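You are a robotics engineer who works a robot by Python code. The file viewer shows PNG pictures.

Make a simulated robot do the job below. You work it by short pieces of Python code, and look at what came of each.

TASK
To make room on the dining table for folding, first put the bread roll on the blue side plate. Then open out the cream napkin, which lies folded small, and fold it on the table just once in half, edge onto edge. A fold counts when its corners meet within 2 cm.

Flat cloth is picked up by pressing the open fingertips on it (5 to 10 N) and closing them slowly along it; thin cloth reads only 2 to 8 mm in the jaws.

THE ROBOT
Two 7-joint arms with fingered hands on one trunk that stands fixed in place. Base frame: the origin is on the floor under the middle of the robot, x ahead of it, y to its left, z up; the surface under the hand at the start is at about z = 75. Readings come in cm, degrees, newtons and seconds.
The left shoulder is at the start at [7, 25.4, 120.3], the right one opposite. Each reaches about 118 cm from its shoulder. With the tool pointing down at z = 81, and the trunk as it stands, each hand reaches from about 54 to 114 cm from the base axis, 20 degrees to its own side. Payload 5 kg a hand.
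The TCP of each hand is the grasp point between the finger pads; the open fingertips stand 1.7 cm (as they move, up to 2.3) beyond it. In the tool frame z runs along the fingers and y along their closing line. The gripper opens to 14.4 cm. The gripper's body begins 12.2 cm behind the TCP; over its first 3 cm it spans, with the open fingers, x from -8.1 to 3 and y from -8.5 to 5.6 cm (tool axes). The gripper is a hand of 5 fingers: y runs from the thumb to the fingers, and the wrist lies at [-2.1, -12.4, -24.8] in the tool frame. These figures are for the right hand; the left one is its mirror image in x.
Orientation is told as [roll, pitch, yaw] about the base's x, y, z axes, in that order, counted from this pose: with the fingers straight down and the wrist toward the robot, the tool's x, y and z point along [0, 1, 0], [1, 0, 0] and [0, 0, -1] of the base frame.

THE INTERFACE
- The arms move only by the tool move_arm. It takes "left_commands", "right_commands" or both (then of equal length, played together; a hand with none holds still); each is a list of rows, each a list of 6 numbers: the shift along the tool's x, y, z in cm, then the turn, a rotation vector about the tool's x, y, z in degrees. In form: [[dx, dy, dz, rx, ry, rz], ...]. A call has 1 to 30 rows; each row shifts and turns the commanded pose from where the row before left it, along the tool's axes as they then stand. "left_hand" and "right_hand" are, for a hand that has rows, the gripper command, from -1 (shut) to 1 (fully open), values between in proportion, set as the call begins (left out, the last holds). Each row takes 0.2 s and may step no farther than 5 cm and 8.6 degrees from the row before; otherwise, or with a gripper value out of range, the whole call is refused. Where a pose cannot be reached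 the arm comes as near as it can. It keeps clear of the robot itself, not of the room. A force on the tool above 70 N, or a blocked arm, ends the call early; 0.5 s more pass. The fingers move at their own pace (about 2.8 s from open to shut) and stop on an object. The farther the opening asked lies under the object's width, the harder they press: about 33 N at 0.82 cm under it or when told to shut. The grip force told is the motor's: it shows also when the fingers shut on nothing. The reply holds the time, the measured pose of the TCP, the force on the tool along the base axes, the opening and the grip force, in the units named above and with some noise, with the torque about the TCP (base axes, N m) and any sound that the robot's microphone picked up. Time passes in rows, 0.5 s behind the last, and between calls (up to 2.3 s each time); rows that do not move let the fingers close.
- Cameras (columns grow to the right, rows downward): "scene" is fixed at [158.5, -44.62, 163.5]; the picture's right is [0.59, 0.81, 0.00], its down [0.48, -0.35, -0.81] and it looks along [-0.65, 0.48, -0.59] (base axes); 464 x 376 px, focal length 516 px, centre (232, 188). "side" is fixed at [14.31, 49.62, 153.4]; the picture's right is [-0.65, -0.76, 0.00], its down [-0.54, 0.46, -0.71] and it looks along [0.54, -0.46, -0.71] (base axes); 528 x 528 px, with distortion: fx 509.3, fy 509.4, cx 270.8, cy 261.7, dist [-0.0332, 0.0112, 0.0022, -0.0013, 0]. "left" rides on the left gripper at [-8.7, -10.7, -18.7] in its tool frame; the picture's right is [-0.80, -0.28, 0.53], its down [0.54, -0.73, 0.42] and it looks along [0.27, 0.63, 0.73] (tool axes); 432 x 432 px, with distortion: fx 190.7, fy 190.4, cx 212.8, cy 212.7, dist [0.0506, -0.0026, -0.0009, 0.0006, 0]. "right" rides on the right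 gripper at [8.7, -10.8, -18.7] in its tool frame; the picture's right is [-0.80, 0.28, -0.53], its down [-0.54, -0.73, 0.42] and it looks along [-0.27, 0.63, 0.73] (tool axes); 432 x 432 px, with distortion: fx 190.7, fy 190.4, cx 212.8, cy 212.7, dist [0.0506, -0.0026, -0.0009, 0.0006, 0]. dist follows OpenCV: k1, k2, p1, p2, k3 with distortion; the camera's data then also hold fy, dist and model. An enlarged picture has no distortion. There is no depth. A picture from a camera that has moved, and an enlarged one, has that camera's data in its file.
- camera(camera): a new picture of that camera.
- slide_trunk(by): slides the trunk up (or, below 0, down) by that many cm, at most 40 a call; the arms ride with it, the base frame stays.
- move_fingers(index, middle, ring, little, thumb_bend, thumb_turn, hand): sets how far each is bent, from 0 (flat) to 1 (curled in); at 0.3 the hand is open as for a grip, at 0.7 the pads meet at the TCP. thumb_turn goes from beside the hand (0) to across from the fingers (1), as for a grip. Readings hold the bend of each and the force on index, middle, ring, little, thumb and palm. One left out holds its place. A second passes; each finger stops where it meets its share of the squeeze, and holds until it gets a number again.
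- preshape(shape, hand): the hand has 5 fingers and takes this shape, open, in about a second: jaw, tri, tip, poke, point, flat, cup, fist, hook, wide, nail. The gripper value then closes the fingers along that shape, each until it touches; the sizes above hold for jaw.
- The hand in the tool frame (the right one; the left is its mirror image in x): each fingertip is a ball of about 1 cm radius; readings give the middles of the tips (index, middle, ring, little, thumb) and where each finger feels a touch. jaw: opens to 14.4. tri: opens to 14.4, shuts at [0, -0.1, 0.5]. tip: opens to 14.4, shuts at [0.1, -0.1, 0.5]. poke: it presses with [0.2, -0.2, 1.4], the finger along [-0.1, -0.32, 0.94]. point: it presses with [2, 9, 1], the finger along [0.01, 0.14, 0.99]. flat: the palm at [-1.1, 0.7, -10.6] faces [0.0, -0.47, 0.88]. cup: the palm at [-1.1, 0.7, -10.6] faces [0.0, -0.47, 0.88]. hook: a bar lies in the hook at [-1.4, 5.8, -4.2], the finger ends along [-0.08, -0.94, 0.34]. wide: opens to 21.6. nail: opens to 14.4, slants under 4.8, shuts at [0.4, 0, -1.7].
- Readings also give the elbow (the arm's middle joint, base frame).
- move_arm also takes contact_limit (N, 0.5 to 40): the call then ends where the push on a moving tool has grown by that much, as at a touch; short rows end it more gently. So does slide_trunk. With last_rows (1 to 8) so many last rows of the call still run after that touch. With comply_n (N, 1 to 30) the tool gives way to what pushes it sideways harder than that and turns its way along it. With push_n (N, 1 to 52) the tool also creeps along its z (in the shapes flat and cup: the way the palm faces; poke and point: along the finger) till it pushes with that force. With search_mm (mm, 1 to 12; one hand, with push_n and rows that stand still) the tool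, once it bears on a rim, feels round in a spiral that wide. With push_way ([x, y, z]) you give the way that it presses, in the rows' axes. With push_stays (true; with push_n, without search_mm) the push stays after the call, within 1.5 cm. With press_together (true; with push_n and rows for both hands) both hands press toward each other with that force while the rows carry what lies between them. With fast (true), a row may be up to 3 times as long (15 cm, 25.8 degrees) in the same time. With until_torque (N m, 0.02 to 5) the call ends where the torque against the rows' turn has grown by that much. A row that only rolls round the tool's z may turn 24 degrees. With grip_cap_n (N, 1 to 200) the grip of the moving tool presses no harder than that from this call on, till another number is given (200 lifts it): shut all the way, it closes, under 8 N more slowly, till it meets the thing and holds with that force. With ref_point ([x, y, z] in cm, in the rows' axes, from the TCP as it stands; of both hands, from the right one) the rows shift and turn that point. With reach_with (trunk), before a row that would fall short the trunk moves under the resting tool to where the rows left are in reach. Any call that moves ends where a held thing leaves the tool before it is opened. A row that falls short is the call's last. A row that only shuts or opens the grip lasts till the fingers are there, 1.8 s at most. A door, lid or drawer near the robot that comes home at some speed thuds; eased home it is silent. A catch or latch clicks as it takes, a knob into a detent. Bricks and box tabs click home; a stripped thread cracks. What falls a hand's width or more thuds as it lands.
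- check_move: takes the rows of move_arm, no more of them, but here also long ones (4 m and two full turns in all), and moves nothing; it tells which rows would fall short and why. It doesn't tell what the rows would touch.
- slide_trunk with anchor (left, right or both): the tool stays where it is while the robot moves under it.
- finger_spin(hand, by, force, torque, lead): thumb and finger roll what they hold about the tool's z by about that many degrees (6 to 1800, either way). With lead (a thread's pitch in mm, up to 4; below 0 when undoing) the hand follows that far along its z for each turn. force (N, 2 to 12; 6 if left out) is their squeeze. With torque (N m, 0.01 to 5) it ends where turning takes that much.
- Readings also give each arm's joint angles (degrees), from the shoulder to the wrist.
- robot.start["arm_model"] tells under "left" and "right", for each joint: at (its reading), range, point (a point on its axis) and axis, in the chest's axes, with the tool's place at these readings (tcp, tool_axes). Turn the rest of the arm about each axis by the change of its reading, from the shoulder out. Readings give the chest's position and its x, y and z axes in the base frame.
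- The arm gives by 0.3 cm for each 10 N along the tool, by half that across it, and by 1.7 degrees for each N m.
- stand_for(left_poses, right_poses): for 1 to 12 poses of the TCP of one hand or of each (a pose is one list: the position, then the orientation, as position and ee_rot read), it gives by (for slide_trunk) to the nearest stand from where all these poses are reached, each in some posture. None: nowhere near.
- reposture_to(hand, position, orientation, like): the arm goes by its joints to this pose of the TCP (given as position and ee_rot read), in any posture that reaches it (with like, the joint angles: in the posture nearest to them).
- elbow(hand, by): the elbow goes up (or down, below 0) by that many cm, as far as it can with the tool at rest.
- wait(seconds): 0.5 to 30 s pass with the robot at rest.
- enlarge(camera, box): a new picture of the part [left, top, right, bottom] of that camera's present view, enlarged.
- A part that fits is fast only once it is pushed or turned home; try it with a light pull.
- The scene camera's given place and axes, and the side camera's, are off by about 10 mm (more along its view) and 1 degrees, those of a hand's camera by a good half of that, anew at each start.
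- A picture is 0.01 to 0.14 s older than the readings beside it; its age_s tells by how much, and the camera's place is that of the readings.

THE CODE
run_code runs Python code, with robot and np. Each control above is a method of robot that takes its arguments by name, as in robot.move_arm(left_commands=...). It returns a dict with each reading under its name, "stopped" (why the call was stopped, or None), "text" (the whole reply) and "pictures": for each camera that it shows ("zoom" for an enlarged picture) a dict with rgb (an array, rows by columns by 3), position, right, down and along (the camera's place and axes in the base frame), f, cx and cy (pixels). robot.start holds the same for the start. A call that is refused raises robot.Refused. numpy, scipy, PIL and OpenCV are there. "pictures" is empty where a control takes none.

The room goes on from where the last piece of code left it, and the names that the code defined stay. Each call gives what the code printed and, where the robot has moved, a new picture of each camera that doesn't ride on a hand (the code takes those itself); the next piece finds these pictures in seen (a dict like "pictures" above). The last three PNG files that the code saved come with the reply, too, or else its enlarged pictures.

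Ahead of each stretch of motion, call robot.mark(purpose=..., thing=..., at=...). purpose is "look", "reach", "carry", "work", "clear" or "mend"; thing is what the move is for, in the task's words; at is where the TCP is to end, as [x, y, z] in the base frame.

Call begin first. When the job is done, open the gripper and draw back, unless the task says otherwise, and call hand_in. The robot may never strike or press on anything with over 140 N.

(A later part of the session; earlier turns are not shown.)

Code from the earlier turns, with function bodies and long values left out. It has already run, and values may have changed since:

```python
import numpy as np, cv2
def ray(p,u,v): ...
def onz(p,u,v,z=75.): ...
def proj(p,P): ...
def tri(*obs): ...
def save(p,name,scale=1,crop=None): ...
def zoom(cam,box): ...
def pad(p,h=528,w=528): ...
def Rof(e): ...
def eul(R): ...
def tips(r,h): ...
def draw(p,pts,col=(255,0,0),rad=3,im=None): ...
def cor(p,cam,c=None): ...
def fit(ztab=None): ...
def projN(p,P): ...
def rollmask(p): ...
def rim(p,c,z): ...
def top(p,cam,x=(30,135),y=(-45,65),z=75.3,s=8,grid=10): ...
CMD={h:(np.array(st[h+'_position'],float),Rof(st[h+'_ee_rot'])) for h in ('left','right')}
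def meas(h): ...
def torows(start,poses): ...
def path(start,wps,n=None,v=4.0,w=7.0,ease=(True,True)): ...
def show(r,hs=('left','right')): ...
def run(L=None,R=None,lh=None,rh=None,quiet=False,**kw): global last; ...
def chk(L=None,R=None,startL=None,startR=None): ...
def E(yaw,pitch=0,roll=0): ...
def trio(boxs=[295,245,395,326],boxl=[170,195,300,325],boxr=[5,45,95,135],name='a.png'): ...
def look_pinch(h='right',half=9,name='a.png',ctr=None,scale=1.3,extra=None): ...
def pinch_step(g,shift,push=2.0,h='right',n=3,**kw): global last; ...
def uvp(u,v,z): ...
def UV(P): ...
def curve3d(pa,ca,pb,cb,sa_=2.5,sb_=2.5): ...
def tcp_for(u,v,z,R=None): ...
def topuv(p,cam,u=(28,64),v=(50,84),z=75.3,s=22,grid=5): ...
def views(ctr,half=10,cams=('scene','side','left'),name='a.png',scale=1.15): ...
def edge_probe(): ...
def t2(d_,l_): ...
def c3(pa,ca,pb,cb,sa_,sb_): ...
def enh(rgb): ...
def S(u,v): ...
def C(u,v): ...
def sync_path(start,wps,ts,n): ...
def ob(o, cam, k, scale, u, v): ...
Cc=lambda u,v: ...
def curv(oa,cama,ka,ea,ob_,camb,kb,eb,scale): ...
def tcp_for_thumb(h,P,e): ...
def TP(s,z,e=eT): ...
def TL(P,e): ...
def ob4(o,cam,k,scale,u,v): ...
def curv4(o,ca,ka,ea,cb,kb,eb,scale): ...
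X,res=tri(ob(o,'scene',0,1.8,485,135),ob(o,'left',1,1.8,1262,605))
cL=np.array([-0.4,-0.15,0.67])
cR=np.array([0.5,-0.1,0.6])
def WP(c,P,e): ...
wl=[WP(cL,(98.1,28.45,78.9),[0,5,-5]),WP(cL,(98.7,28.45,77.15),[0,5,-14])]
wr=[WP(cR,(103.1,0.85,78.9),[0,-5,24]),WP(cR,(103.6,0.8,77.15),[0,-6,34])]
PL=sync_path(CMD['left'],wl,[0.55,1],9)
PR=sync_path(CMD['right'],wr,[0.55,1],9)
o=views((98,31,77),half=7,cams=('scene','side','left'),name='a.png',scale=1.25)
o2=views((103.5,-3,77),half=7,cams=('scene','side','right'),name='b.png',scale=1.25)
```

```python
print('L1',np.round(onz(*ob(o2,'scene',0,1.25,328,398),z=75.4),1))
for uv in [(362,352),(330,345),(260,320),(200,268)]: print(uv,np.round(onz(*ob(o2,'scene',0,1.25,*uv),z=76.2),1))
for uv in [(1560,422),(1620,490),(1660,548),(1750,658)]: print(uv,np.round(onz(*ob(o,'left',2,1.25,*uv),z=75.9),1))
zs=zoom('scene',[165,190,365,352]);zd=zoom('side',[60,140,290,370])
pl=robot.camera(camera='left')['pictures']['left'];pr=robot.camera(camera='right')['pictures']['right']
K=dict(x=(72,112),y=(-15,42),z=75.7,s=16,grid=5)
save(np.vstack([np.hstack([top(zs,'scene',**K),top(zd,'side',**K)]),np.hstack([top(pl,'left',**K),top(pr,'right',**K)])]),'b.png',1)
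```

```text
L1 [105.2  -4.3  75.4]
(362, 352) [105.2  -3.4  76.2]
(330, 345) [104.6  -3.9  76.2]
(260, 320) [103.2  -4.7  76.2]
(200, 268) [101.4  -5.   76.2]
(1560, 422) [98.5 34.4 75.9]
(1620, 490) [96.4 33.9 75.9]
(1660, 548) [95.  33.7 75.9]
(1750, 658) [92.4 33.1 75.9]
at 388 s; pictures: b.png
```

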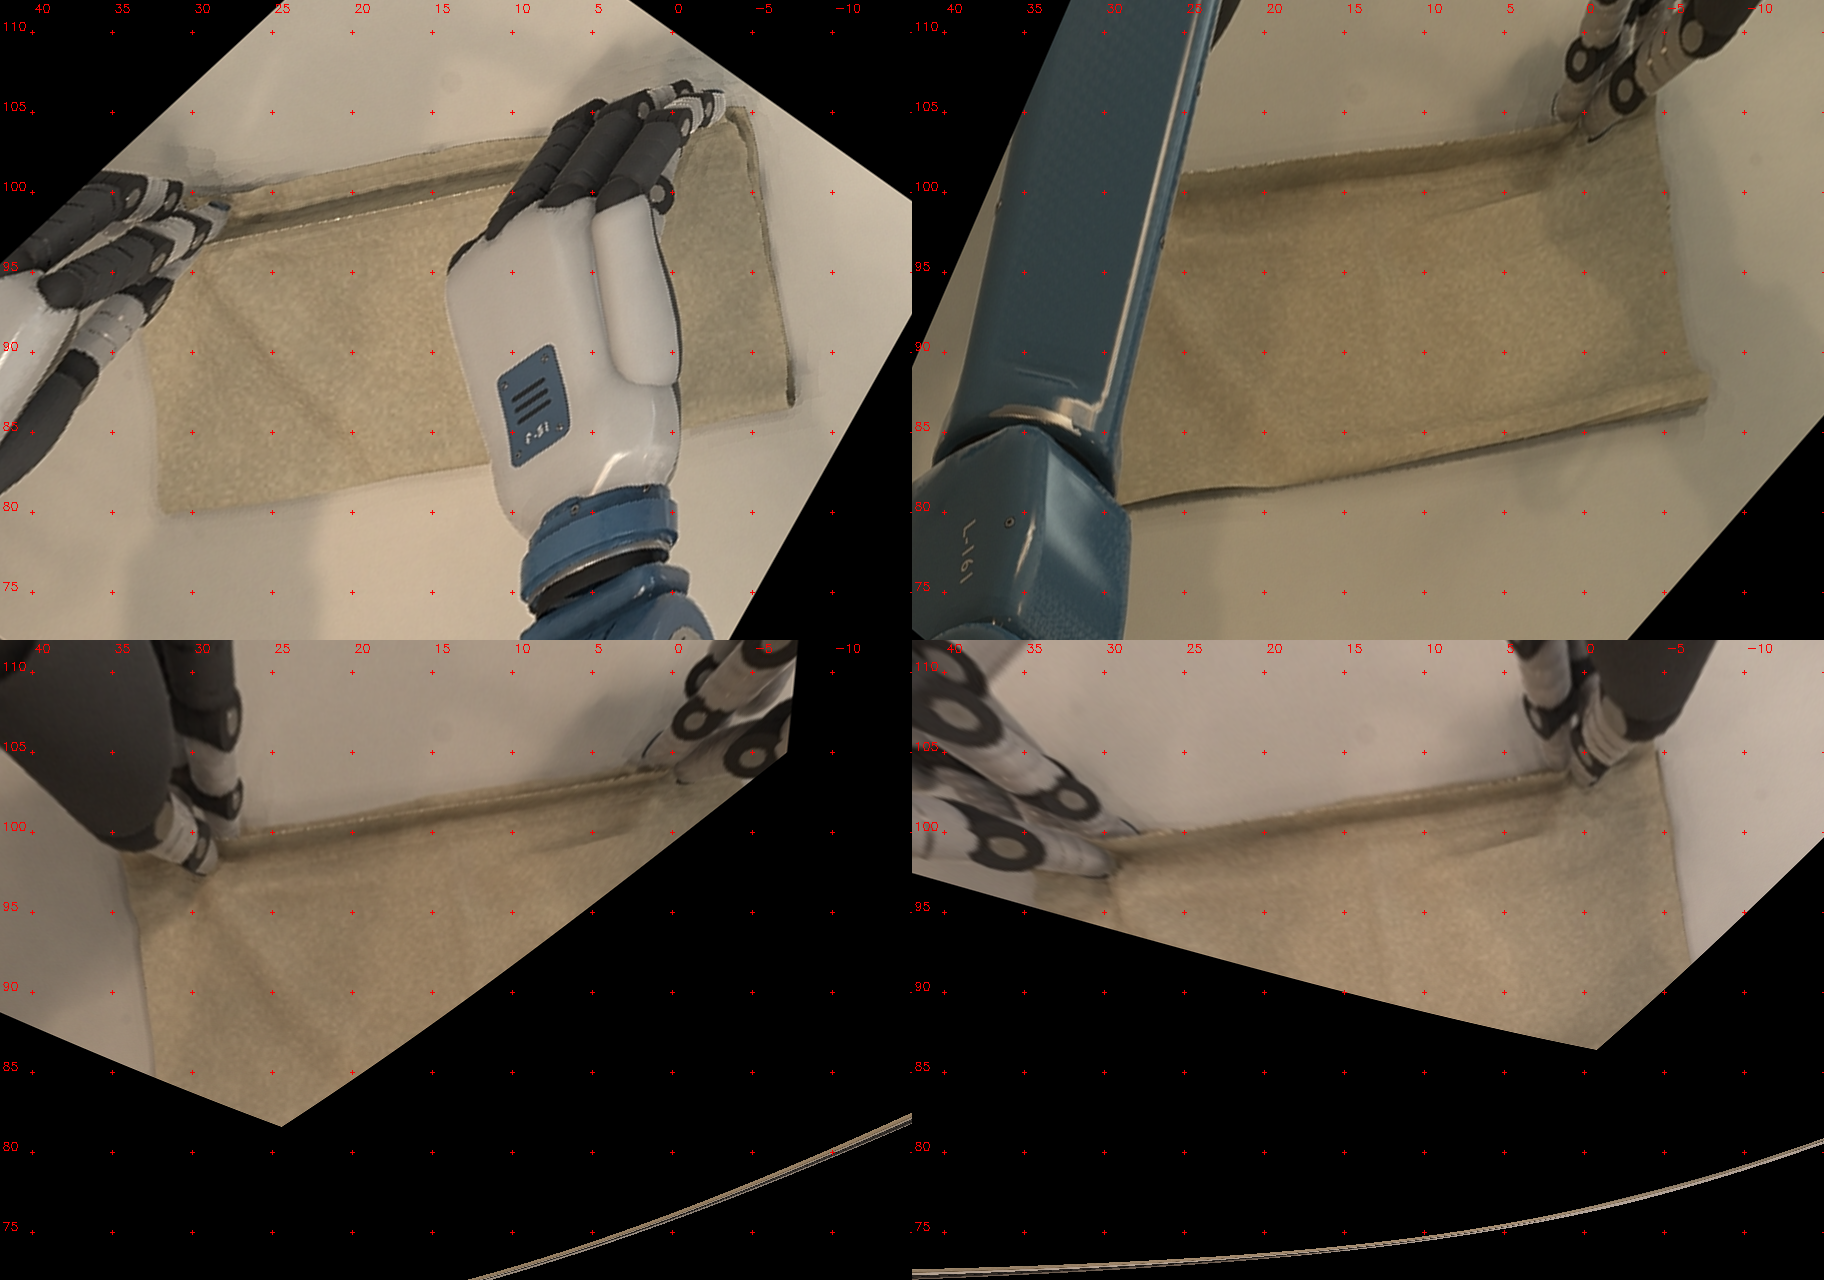

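```python
pl_,Al=CMD['left'];pr_,Ar=CMD['right']
PL=[(pl_+np.array([0.05,-0.3,0]),Al)];PR=[(pr_+np.array([0,0.0,0]),Ar)]
PL+=[(PL[0][0]+np.array([0.5,0,0.1])*t,Al) for t in (0.25,0.5,0.75,1,1,1)]
PR+=[(PR[0][0]+np.array([0.1,0,0.25])*t,Ar) for t in (0.25,0.5,0.75,1,1,1)]
PL+=sync_path(PL[-1],[((99.6,28.5,81.0),[0,2,-12]),((96.5,28.5,87.5),[0,-8,0])],[0.45,1],8)
PR+=sync_path(PR[-1],[((104.0,0.3,81.0),[0,-7,31]),((100.5,-1.0,87.5),[0,-10,15])],[0.45,1],8)
chk(L=PL,R=PR)
robot.mark(purpose='clear',thing='cream napkin',at=[96.5,28.5,87.5])
r=run(L=PL,R=PR,lh=-0.6,rh=-0.6)
o=views((98.5,32,76.5),half=6,cams=('scene','side','left'),name='a.png',scale=1.25)
o2=views((104,-3,76.5),half=6,cams=('scene','side','right'),name='b.png',scale=1.25)
```

```text
every row is in reach
left fingertips at the last pose, as now bent (base frame): [[97.1, 27.6, 86.9], [96.7, 30.1, 87.0], [96.6, 32.4, 87.6], [96.7, 34.6, 89.3], [95.5, 28.5, 86.9]]
right fingertips at the last pose, as now bent (base frame): [[101.0, 0.2, 86.9], [101.5, -2.2, 87.0], [101.8, -4.6, 87.4], [102.4, -6.8, 89.2], [99.9, -1.2, 86.8]]
t 394.1 stopped None
  left [96.37, 28.58, 87.55] [-0.2, -8.1, 0.0] F [-0.2, 0.5, 1.2] open 2.86 grip 0.0 ff [0.1, 0.0, 0.0, 0.0, 0.0, 0.0]
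  right [100.53, -1.07, 87.63] [0.1, -10.2, 14.7] F [0.4, 1.1, -0.1] open 3.03 grip 0.0 ff [0.0, 0.0, 0.1, 0.0, 0.1, 0.0]
  > left joints allow a turn about the tool's z of: [90.0, -110.0]
  > right joints allow a turn about the tool's z of: [80.0, -60.0]
at 394 s; pictures: scene, side, a.png, b.png
```

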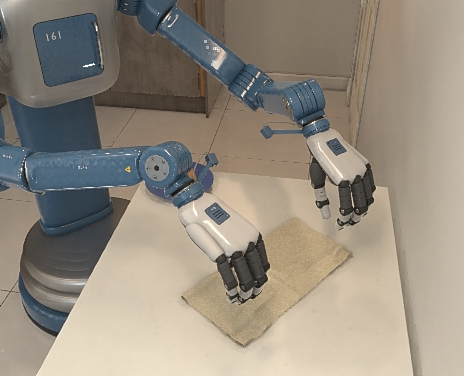

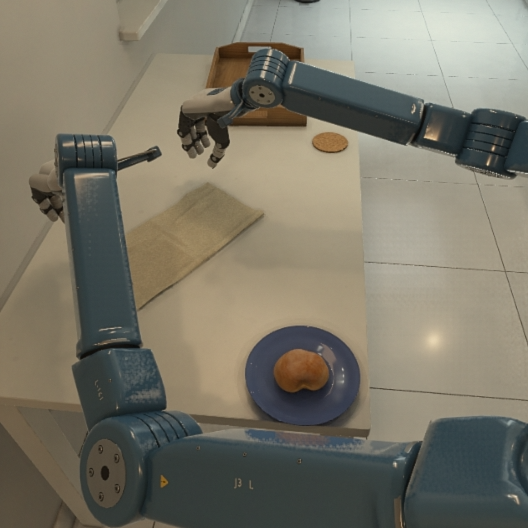

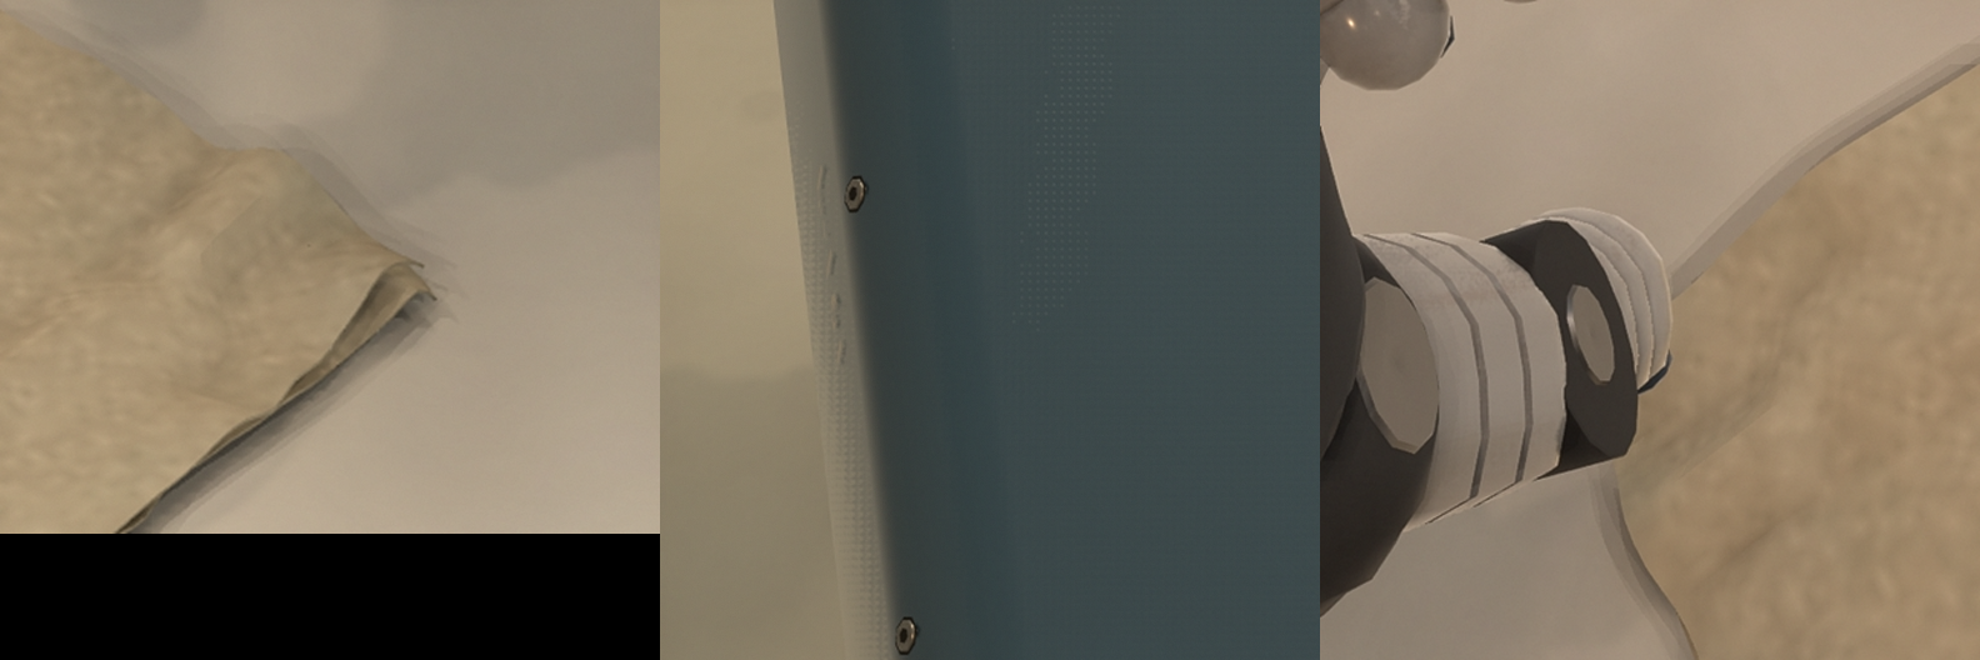

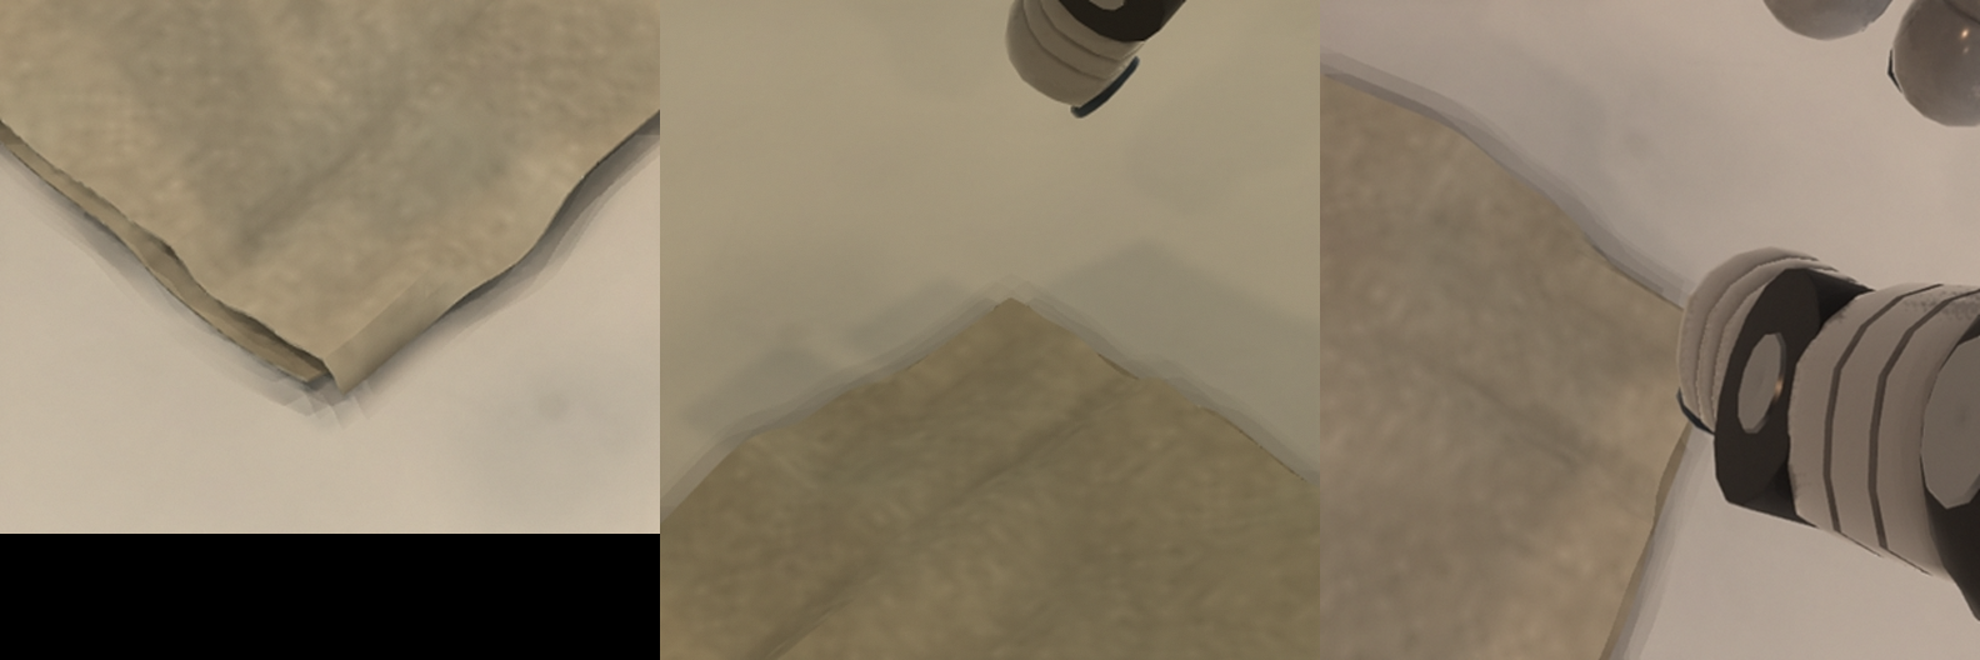

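```python
PL=sync_path(CMD['left'],[((84,32,94),[0,-5,0]),((66,40,99),[0,0,0])],[0.42,1],12)
PR=sync_path(CMD['right'],[((88,-10,94),[0,-6,9]),((68,-26,99),[0,0,0])],[0.42,1],12)
print(np.linalg.norm(np.array(torows(CMD['right'],PR))[:,:3],axis=1).max())
chk(L=PL,R=PR)
robot.mark(purpose='clear',thing='cream napkin',at=[66,40,99])
r=run(L=PL,R=PR,lh=1,rh=1)
zs=zoom('scene',[165,190,365,352]);zd=zoom('side',[60,140,290,370])
K=dict(x=(72,112),y=(-15,42),z=75.7,s=16,grid=5)
save(np.hstack([top(zs,'scene',**K),top(zd,'side',**K)]),'c.png',1)
o=views((98.5,33,76.2),half=4.5,cams=('scene','side'),name='a.png',scale=1.5)
o2=views((104.5,-3.5,76.2),half=4.5,cams=('scene','side'),name='b.png',scale=1.5)
```

```text
4.5804763120391785
every row is in reach
left fingertips at the last pose, as now bent (base frame): [[68.3, 39.2, 98.5], [68.2, 41.6, 98.5], [68.3, 43.9, 99.0], [68.6, 46.1, 100.7], [63.2, 40.0, 98.6]]
right fingertips at the last pose, as now bent (base frame): [[70.4, -25.1, 98.3], [70.4, -27.5, 98.2], [70.5, -29.9, 98.7], [70.7, -32.0, 100.6], [65.4, -25.9, 98.4]]
t 397.6 stopped None
  left [65.72, 40.01, 99.04] [0.0, -0.1, 0.1] F [-0.3, 0.1, 0.3] open 13.75 grip 0.1 ff [0.1, 0.1, 0.0, 0.0, 0.0, 0.0]
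  right [67.97, -26.08, 98.77] [0.1, -0.2, 0.1] F [0.7, 0.8, 0.9] open 13.93 grip 0.1 ff [0.1, 0.0, 0.0, 0.1, 0.1, 0.0]
  > left joints allow a turn about the tool's z of: [210.0, -130.0]
  > right joints allow a turn about the tool's z of: [110.0, -220.0]
at 400 s; pictures: scene, side, c.png, a.png, b.png
```

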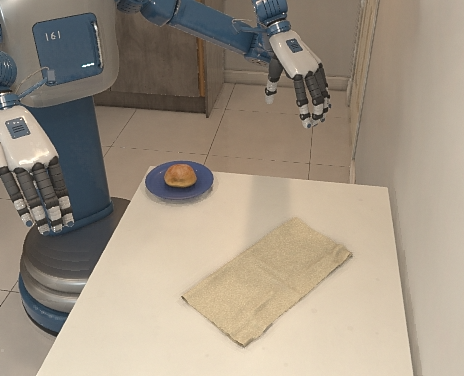

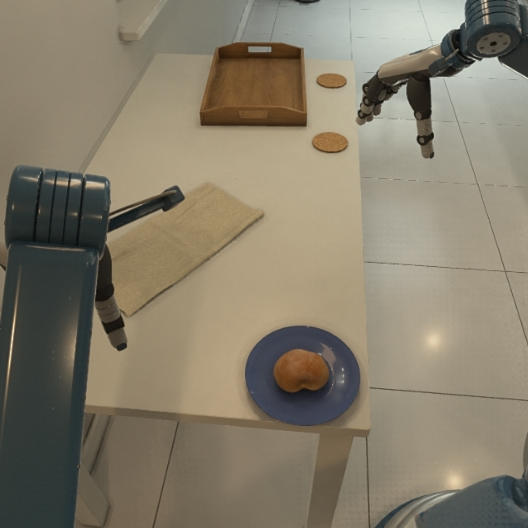

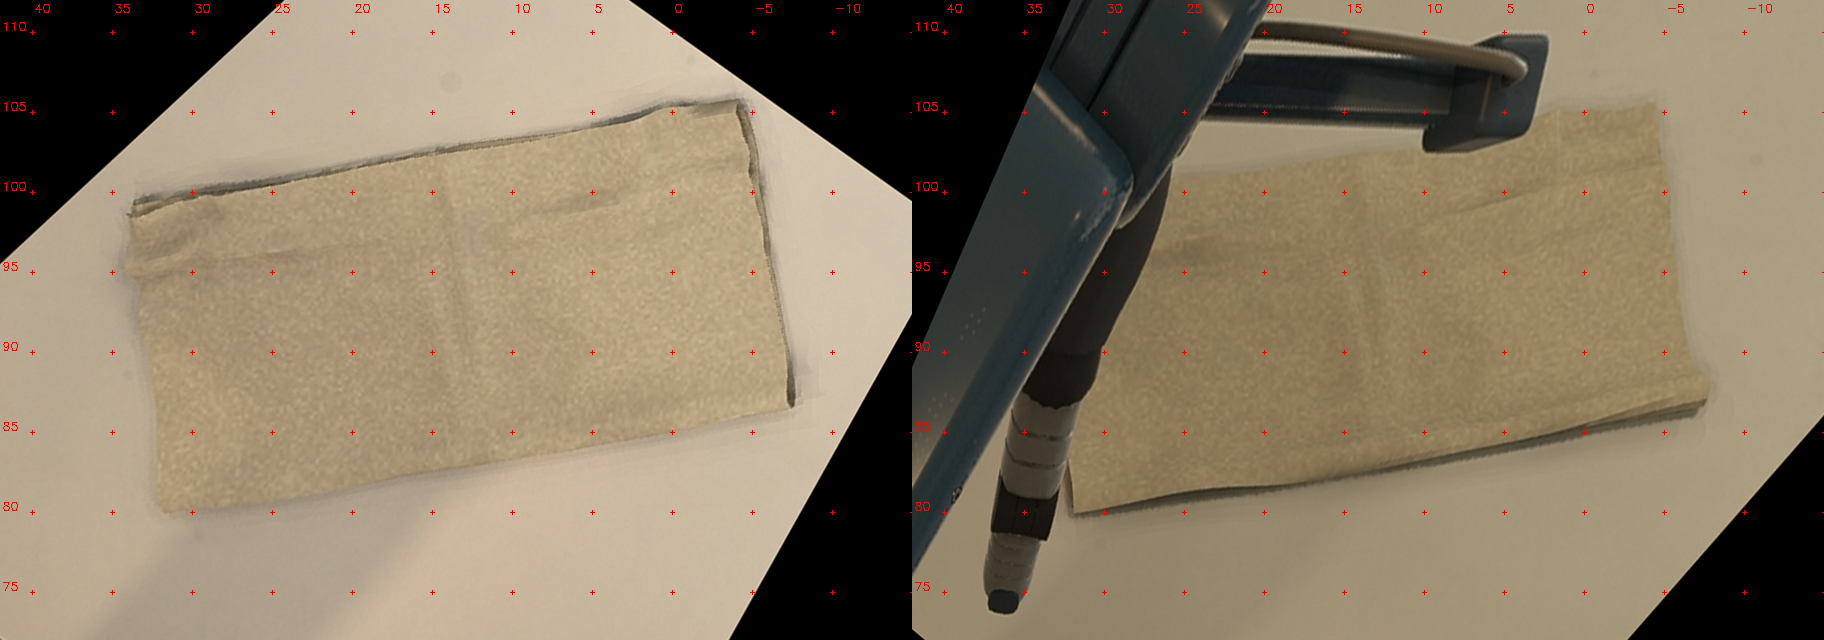

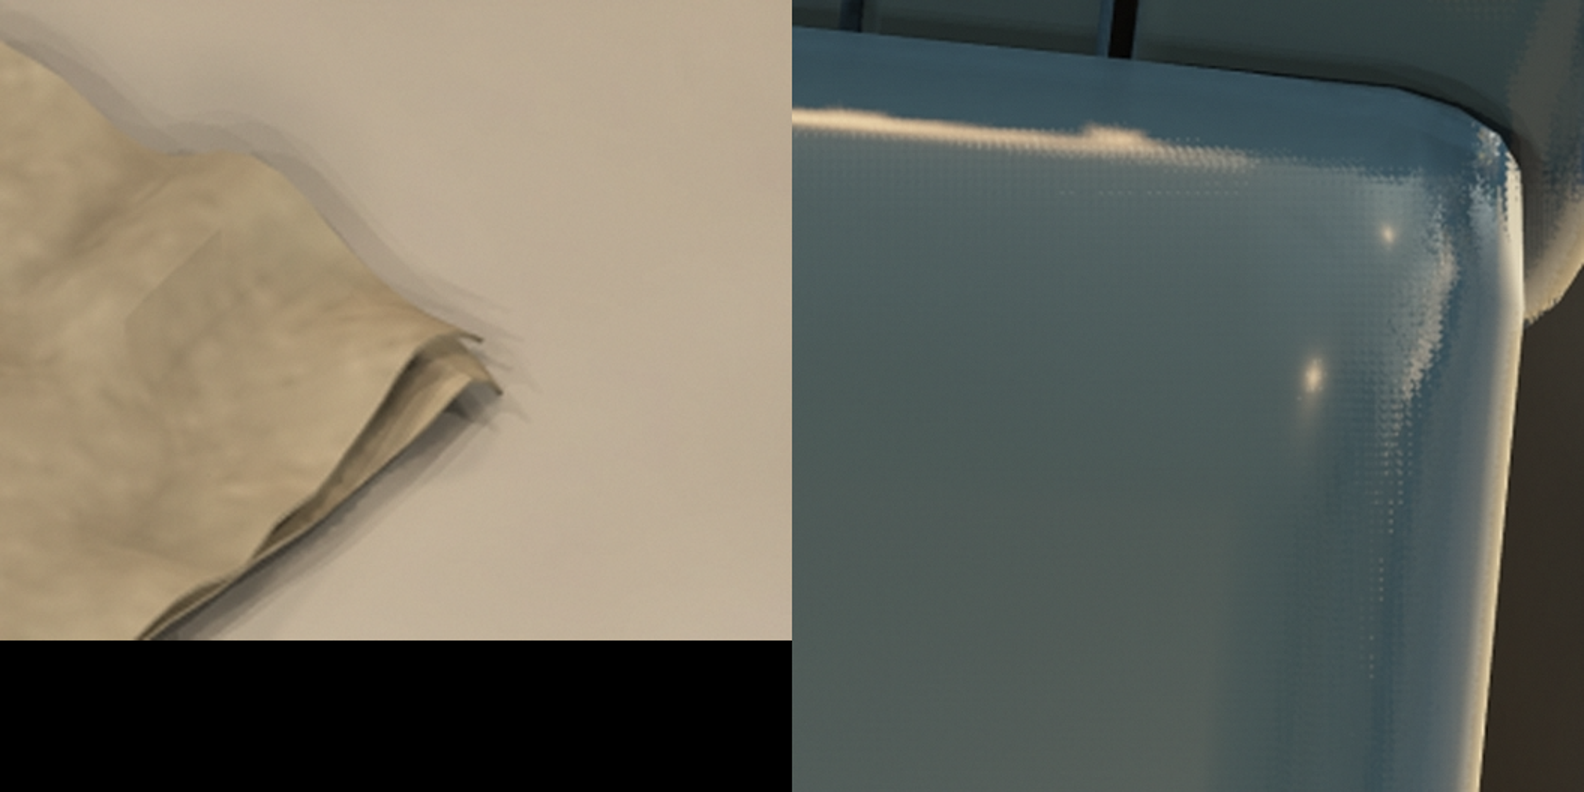

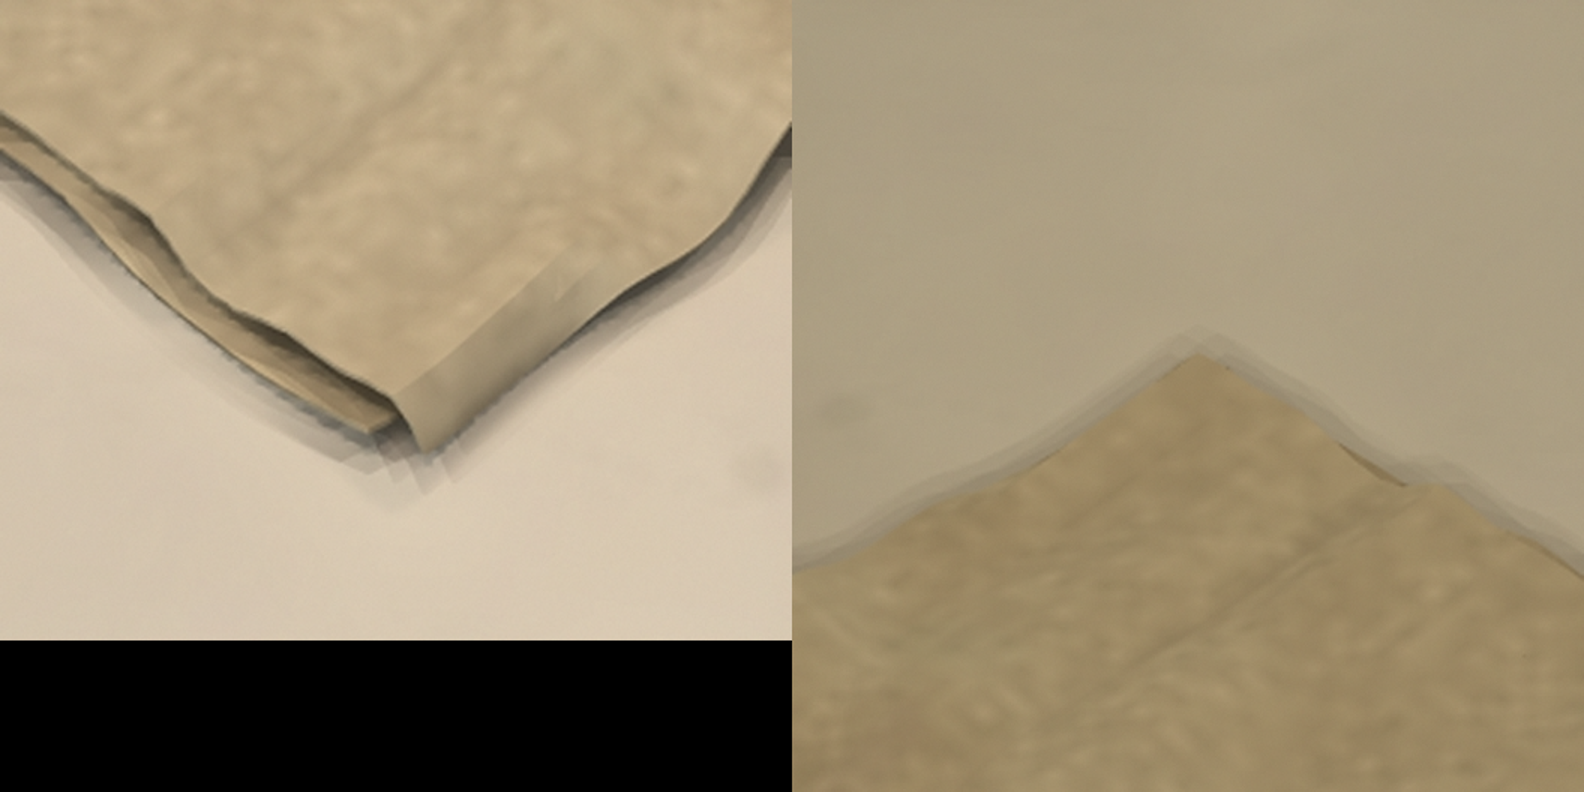

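```python
L2=onz(*ob(o,'scene',0,1.5,502,393),z=75.5);L1=onz(*ob(o2,'scene',0,1.5,370,432),z=75.4)
for z_ in (75.6,76.0,76.5):
    L3=onz(*ob(o,'scene',0,1.5,483,341),z=z_);L4=onz(*ob(o2,'scene',0,1.5,426,452),z=z_)
    print(z_,'left gap',round(np.linalg.norm(L3-L2),2),'right gap',round(np.linalg.norm(L4-L1),2))
print('long side',round(np.linalg.norm(L1-L2),1))
a=robot.start['pictures'];n={c:robot.camera(camera=c)['pictures'][c] for c in ('scene','side')}
save(np.vstack([np.hstack([pad(cv2.resize(a['scene']['rgb'],(528,428))),a['side']['rgb']]),np.hstack([pad(cv2.resize(n['scene']['rgb'],(528,428))),n['side']['rgb']])]),'a.png',1.3)
```

```text
75.6 left gap 0.77 right gap 0.78
76.0 left gap 0.64 right gap 1.13
76.5 left gap 1.09 right gap 1.67
long side 38.5
at 402 s; pictures: a.png
```

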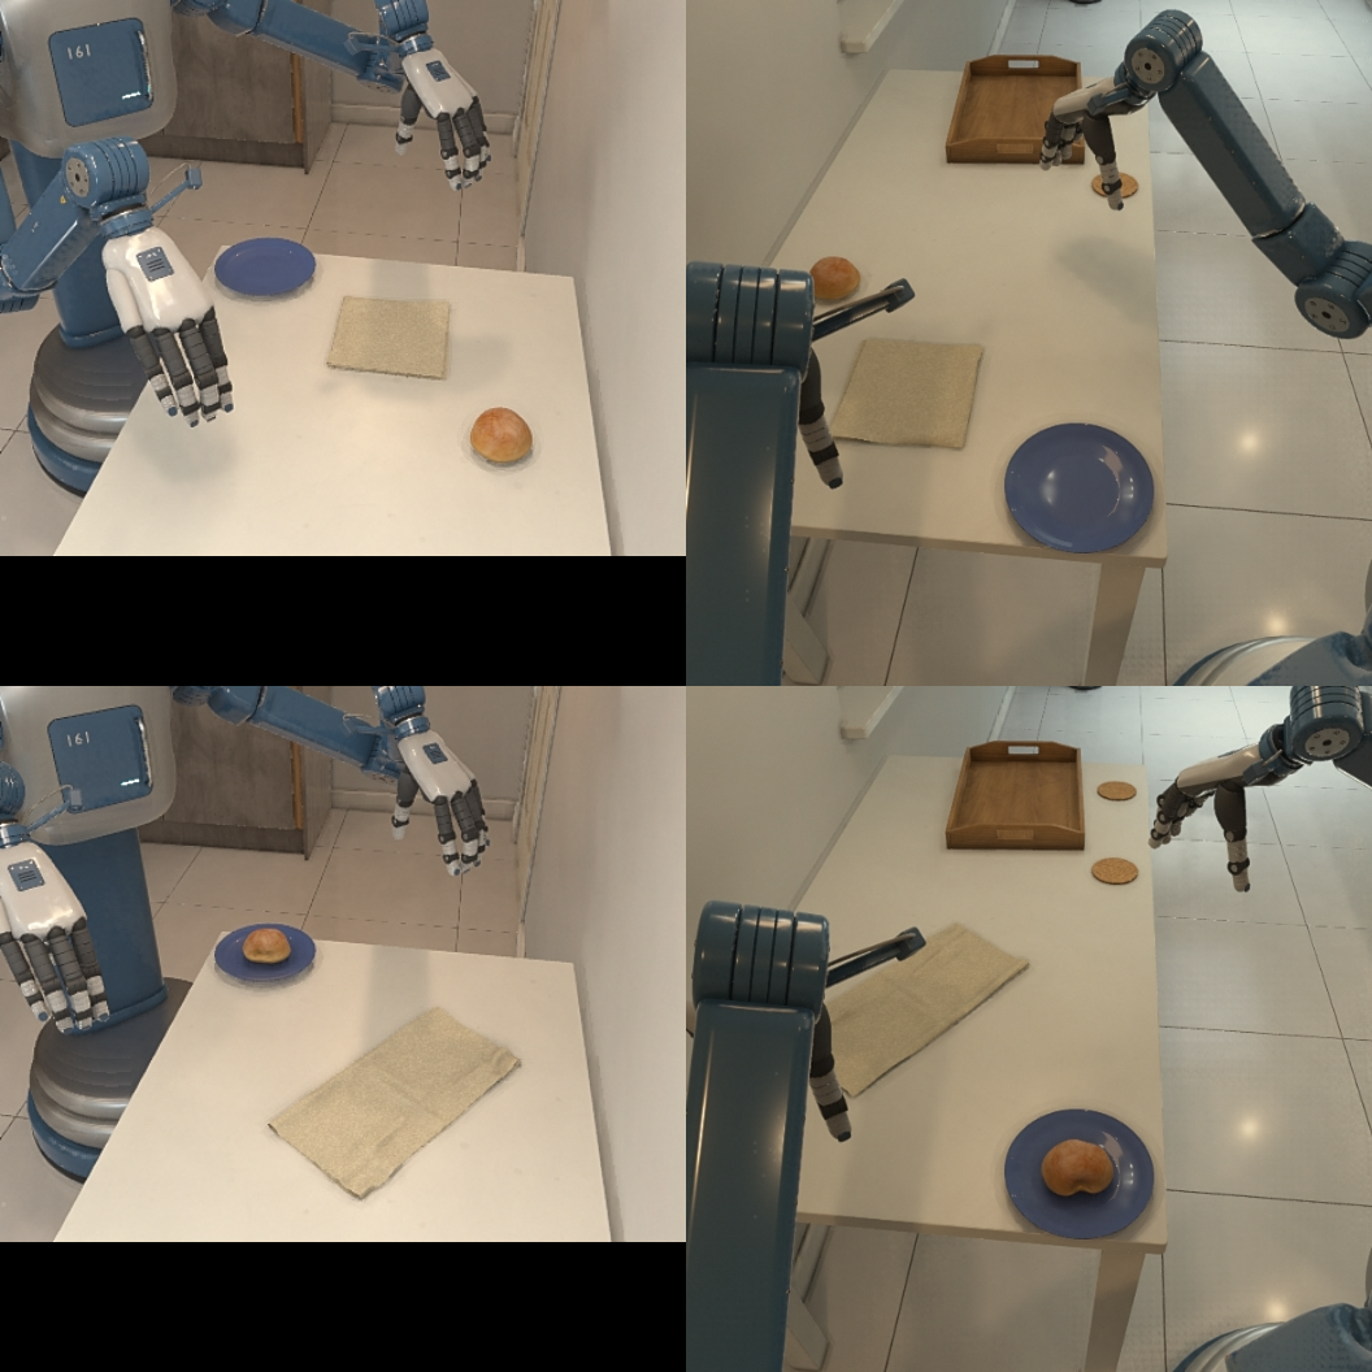

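Request:
hand_in()

```text
Handed in.
```

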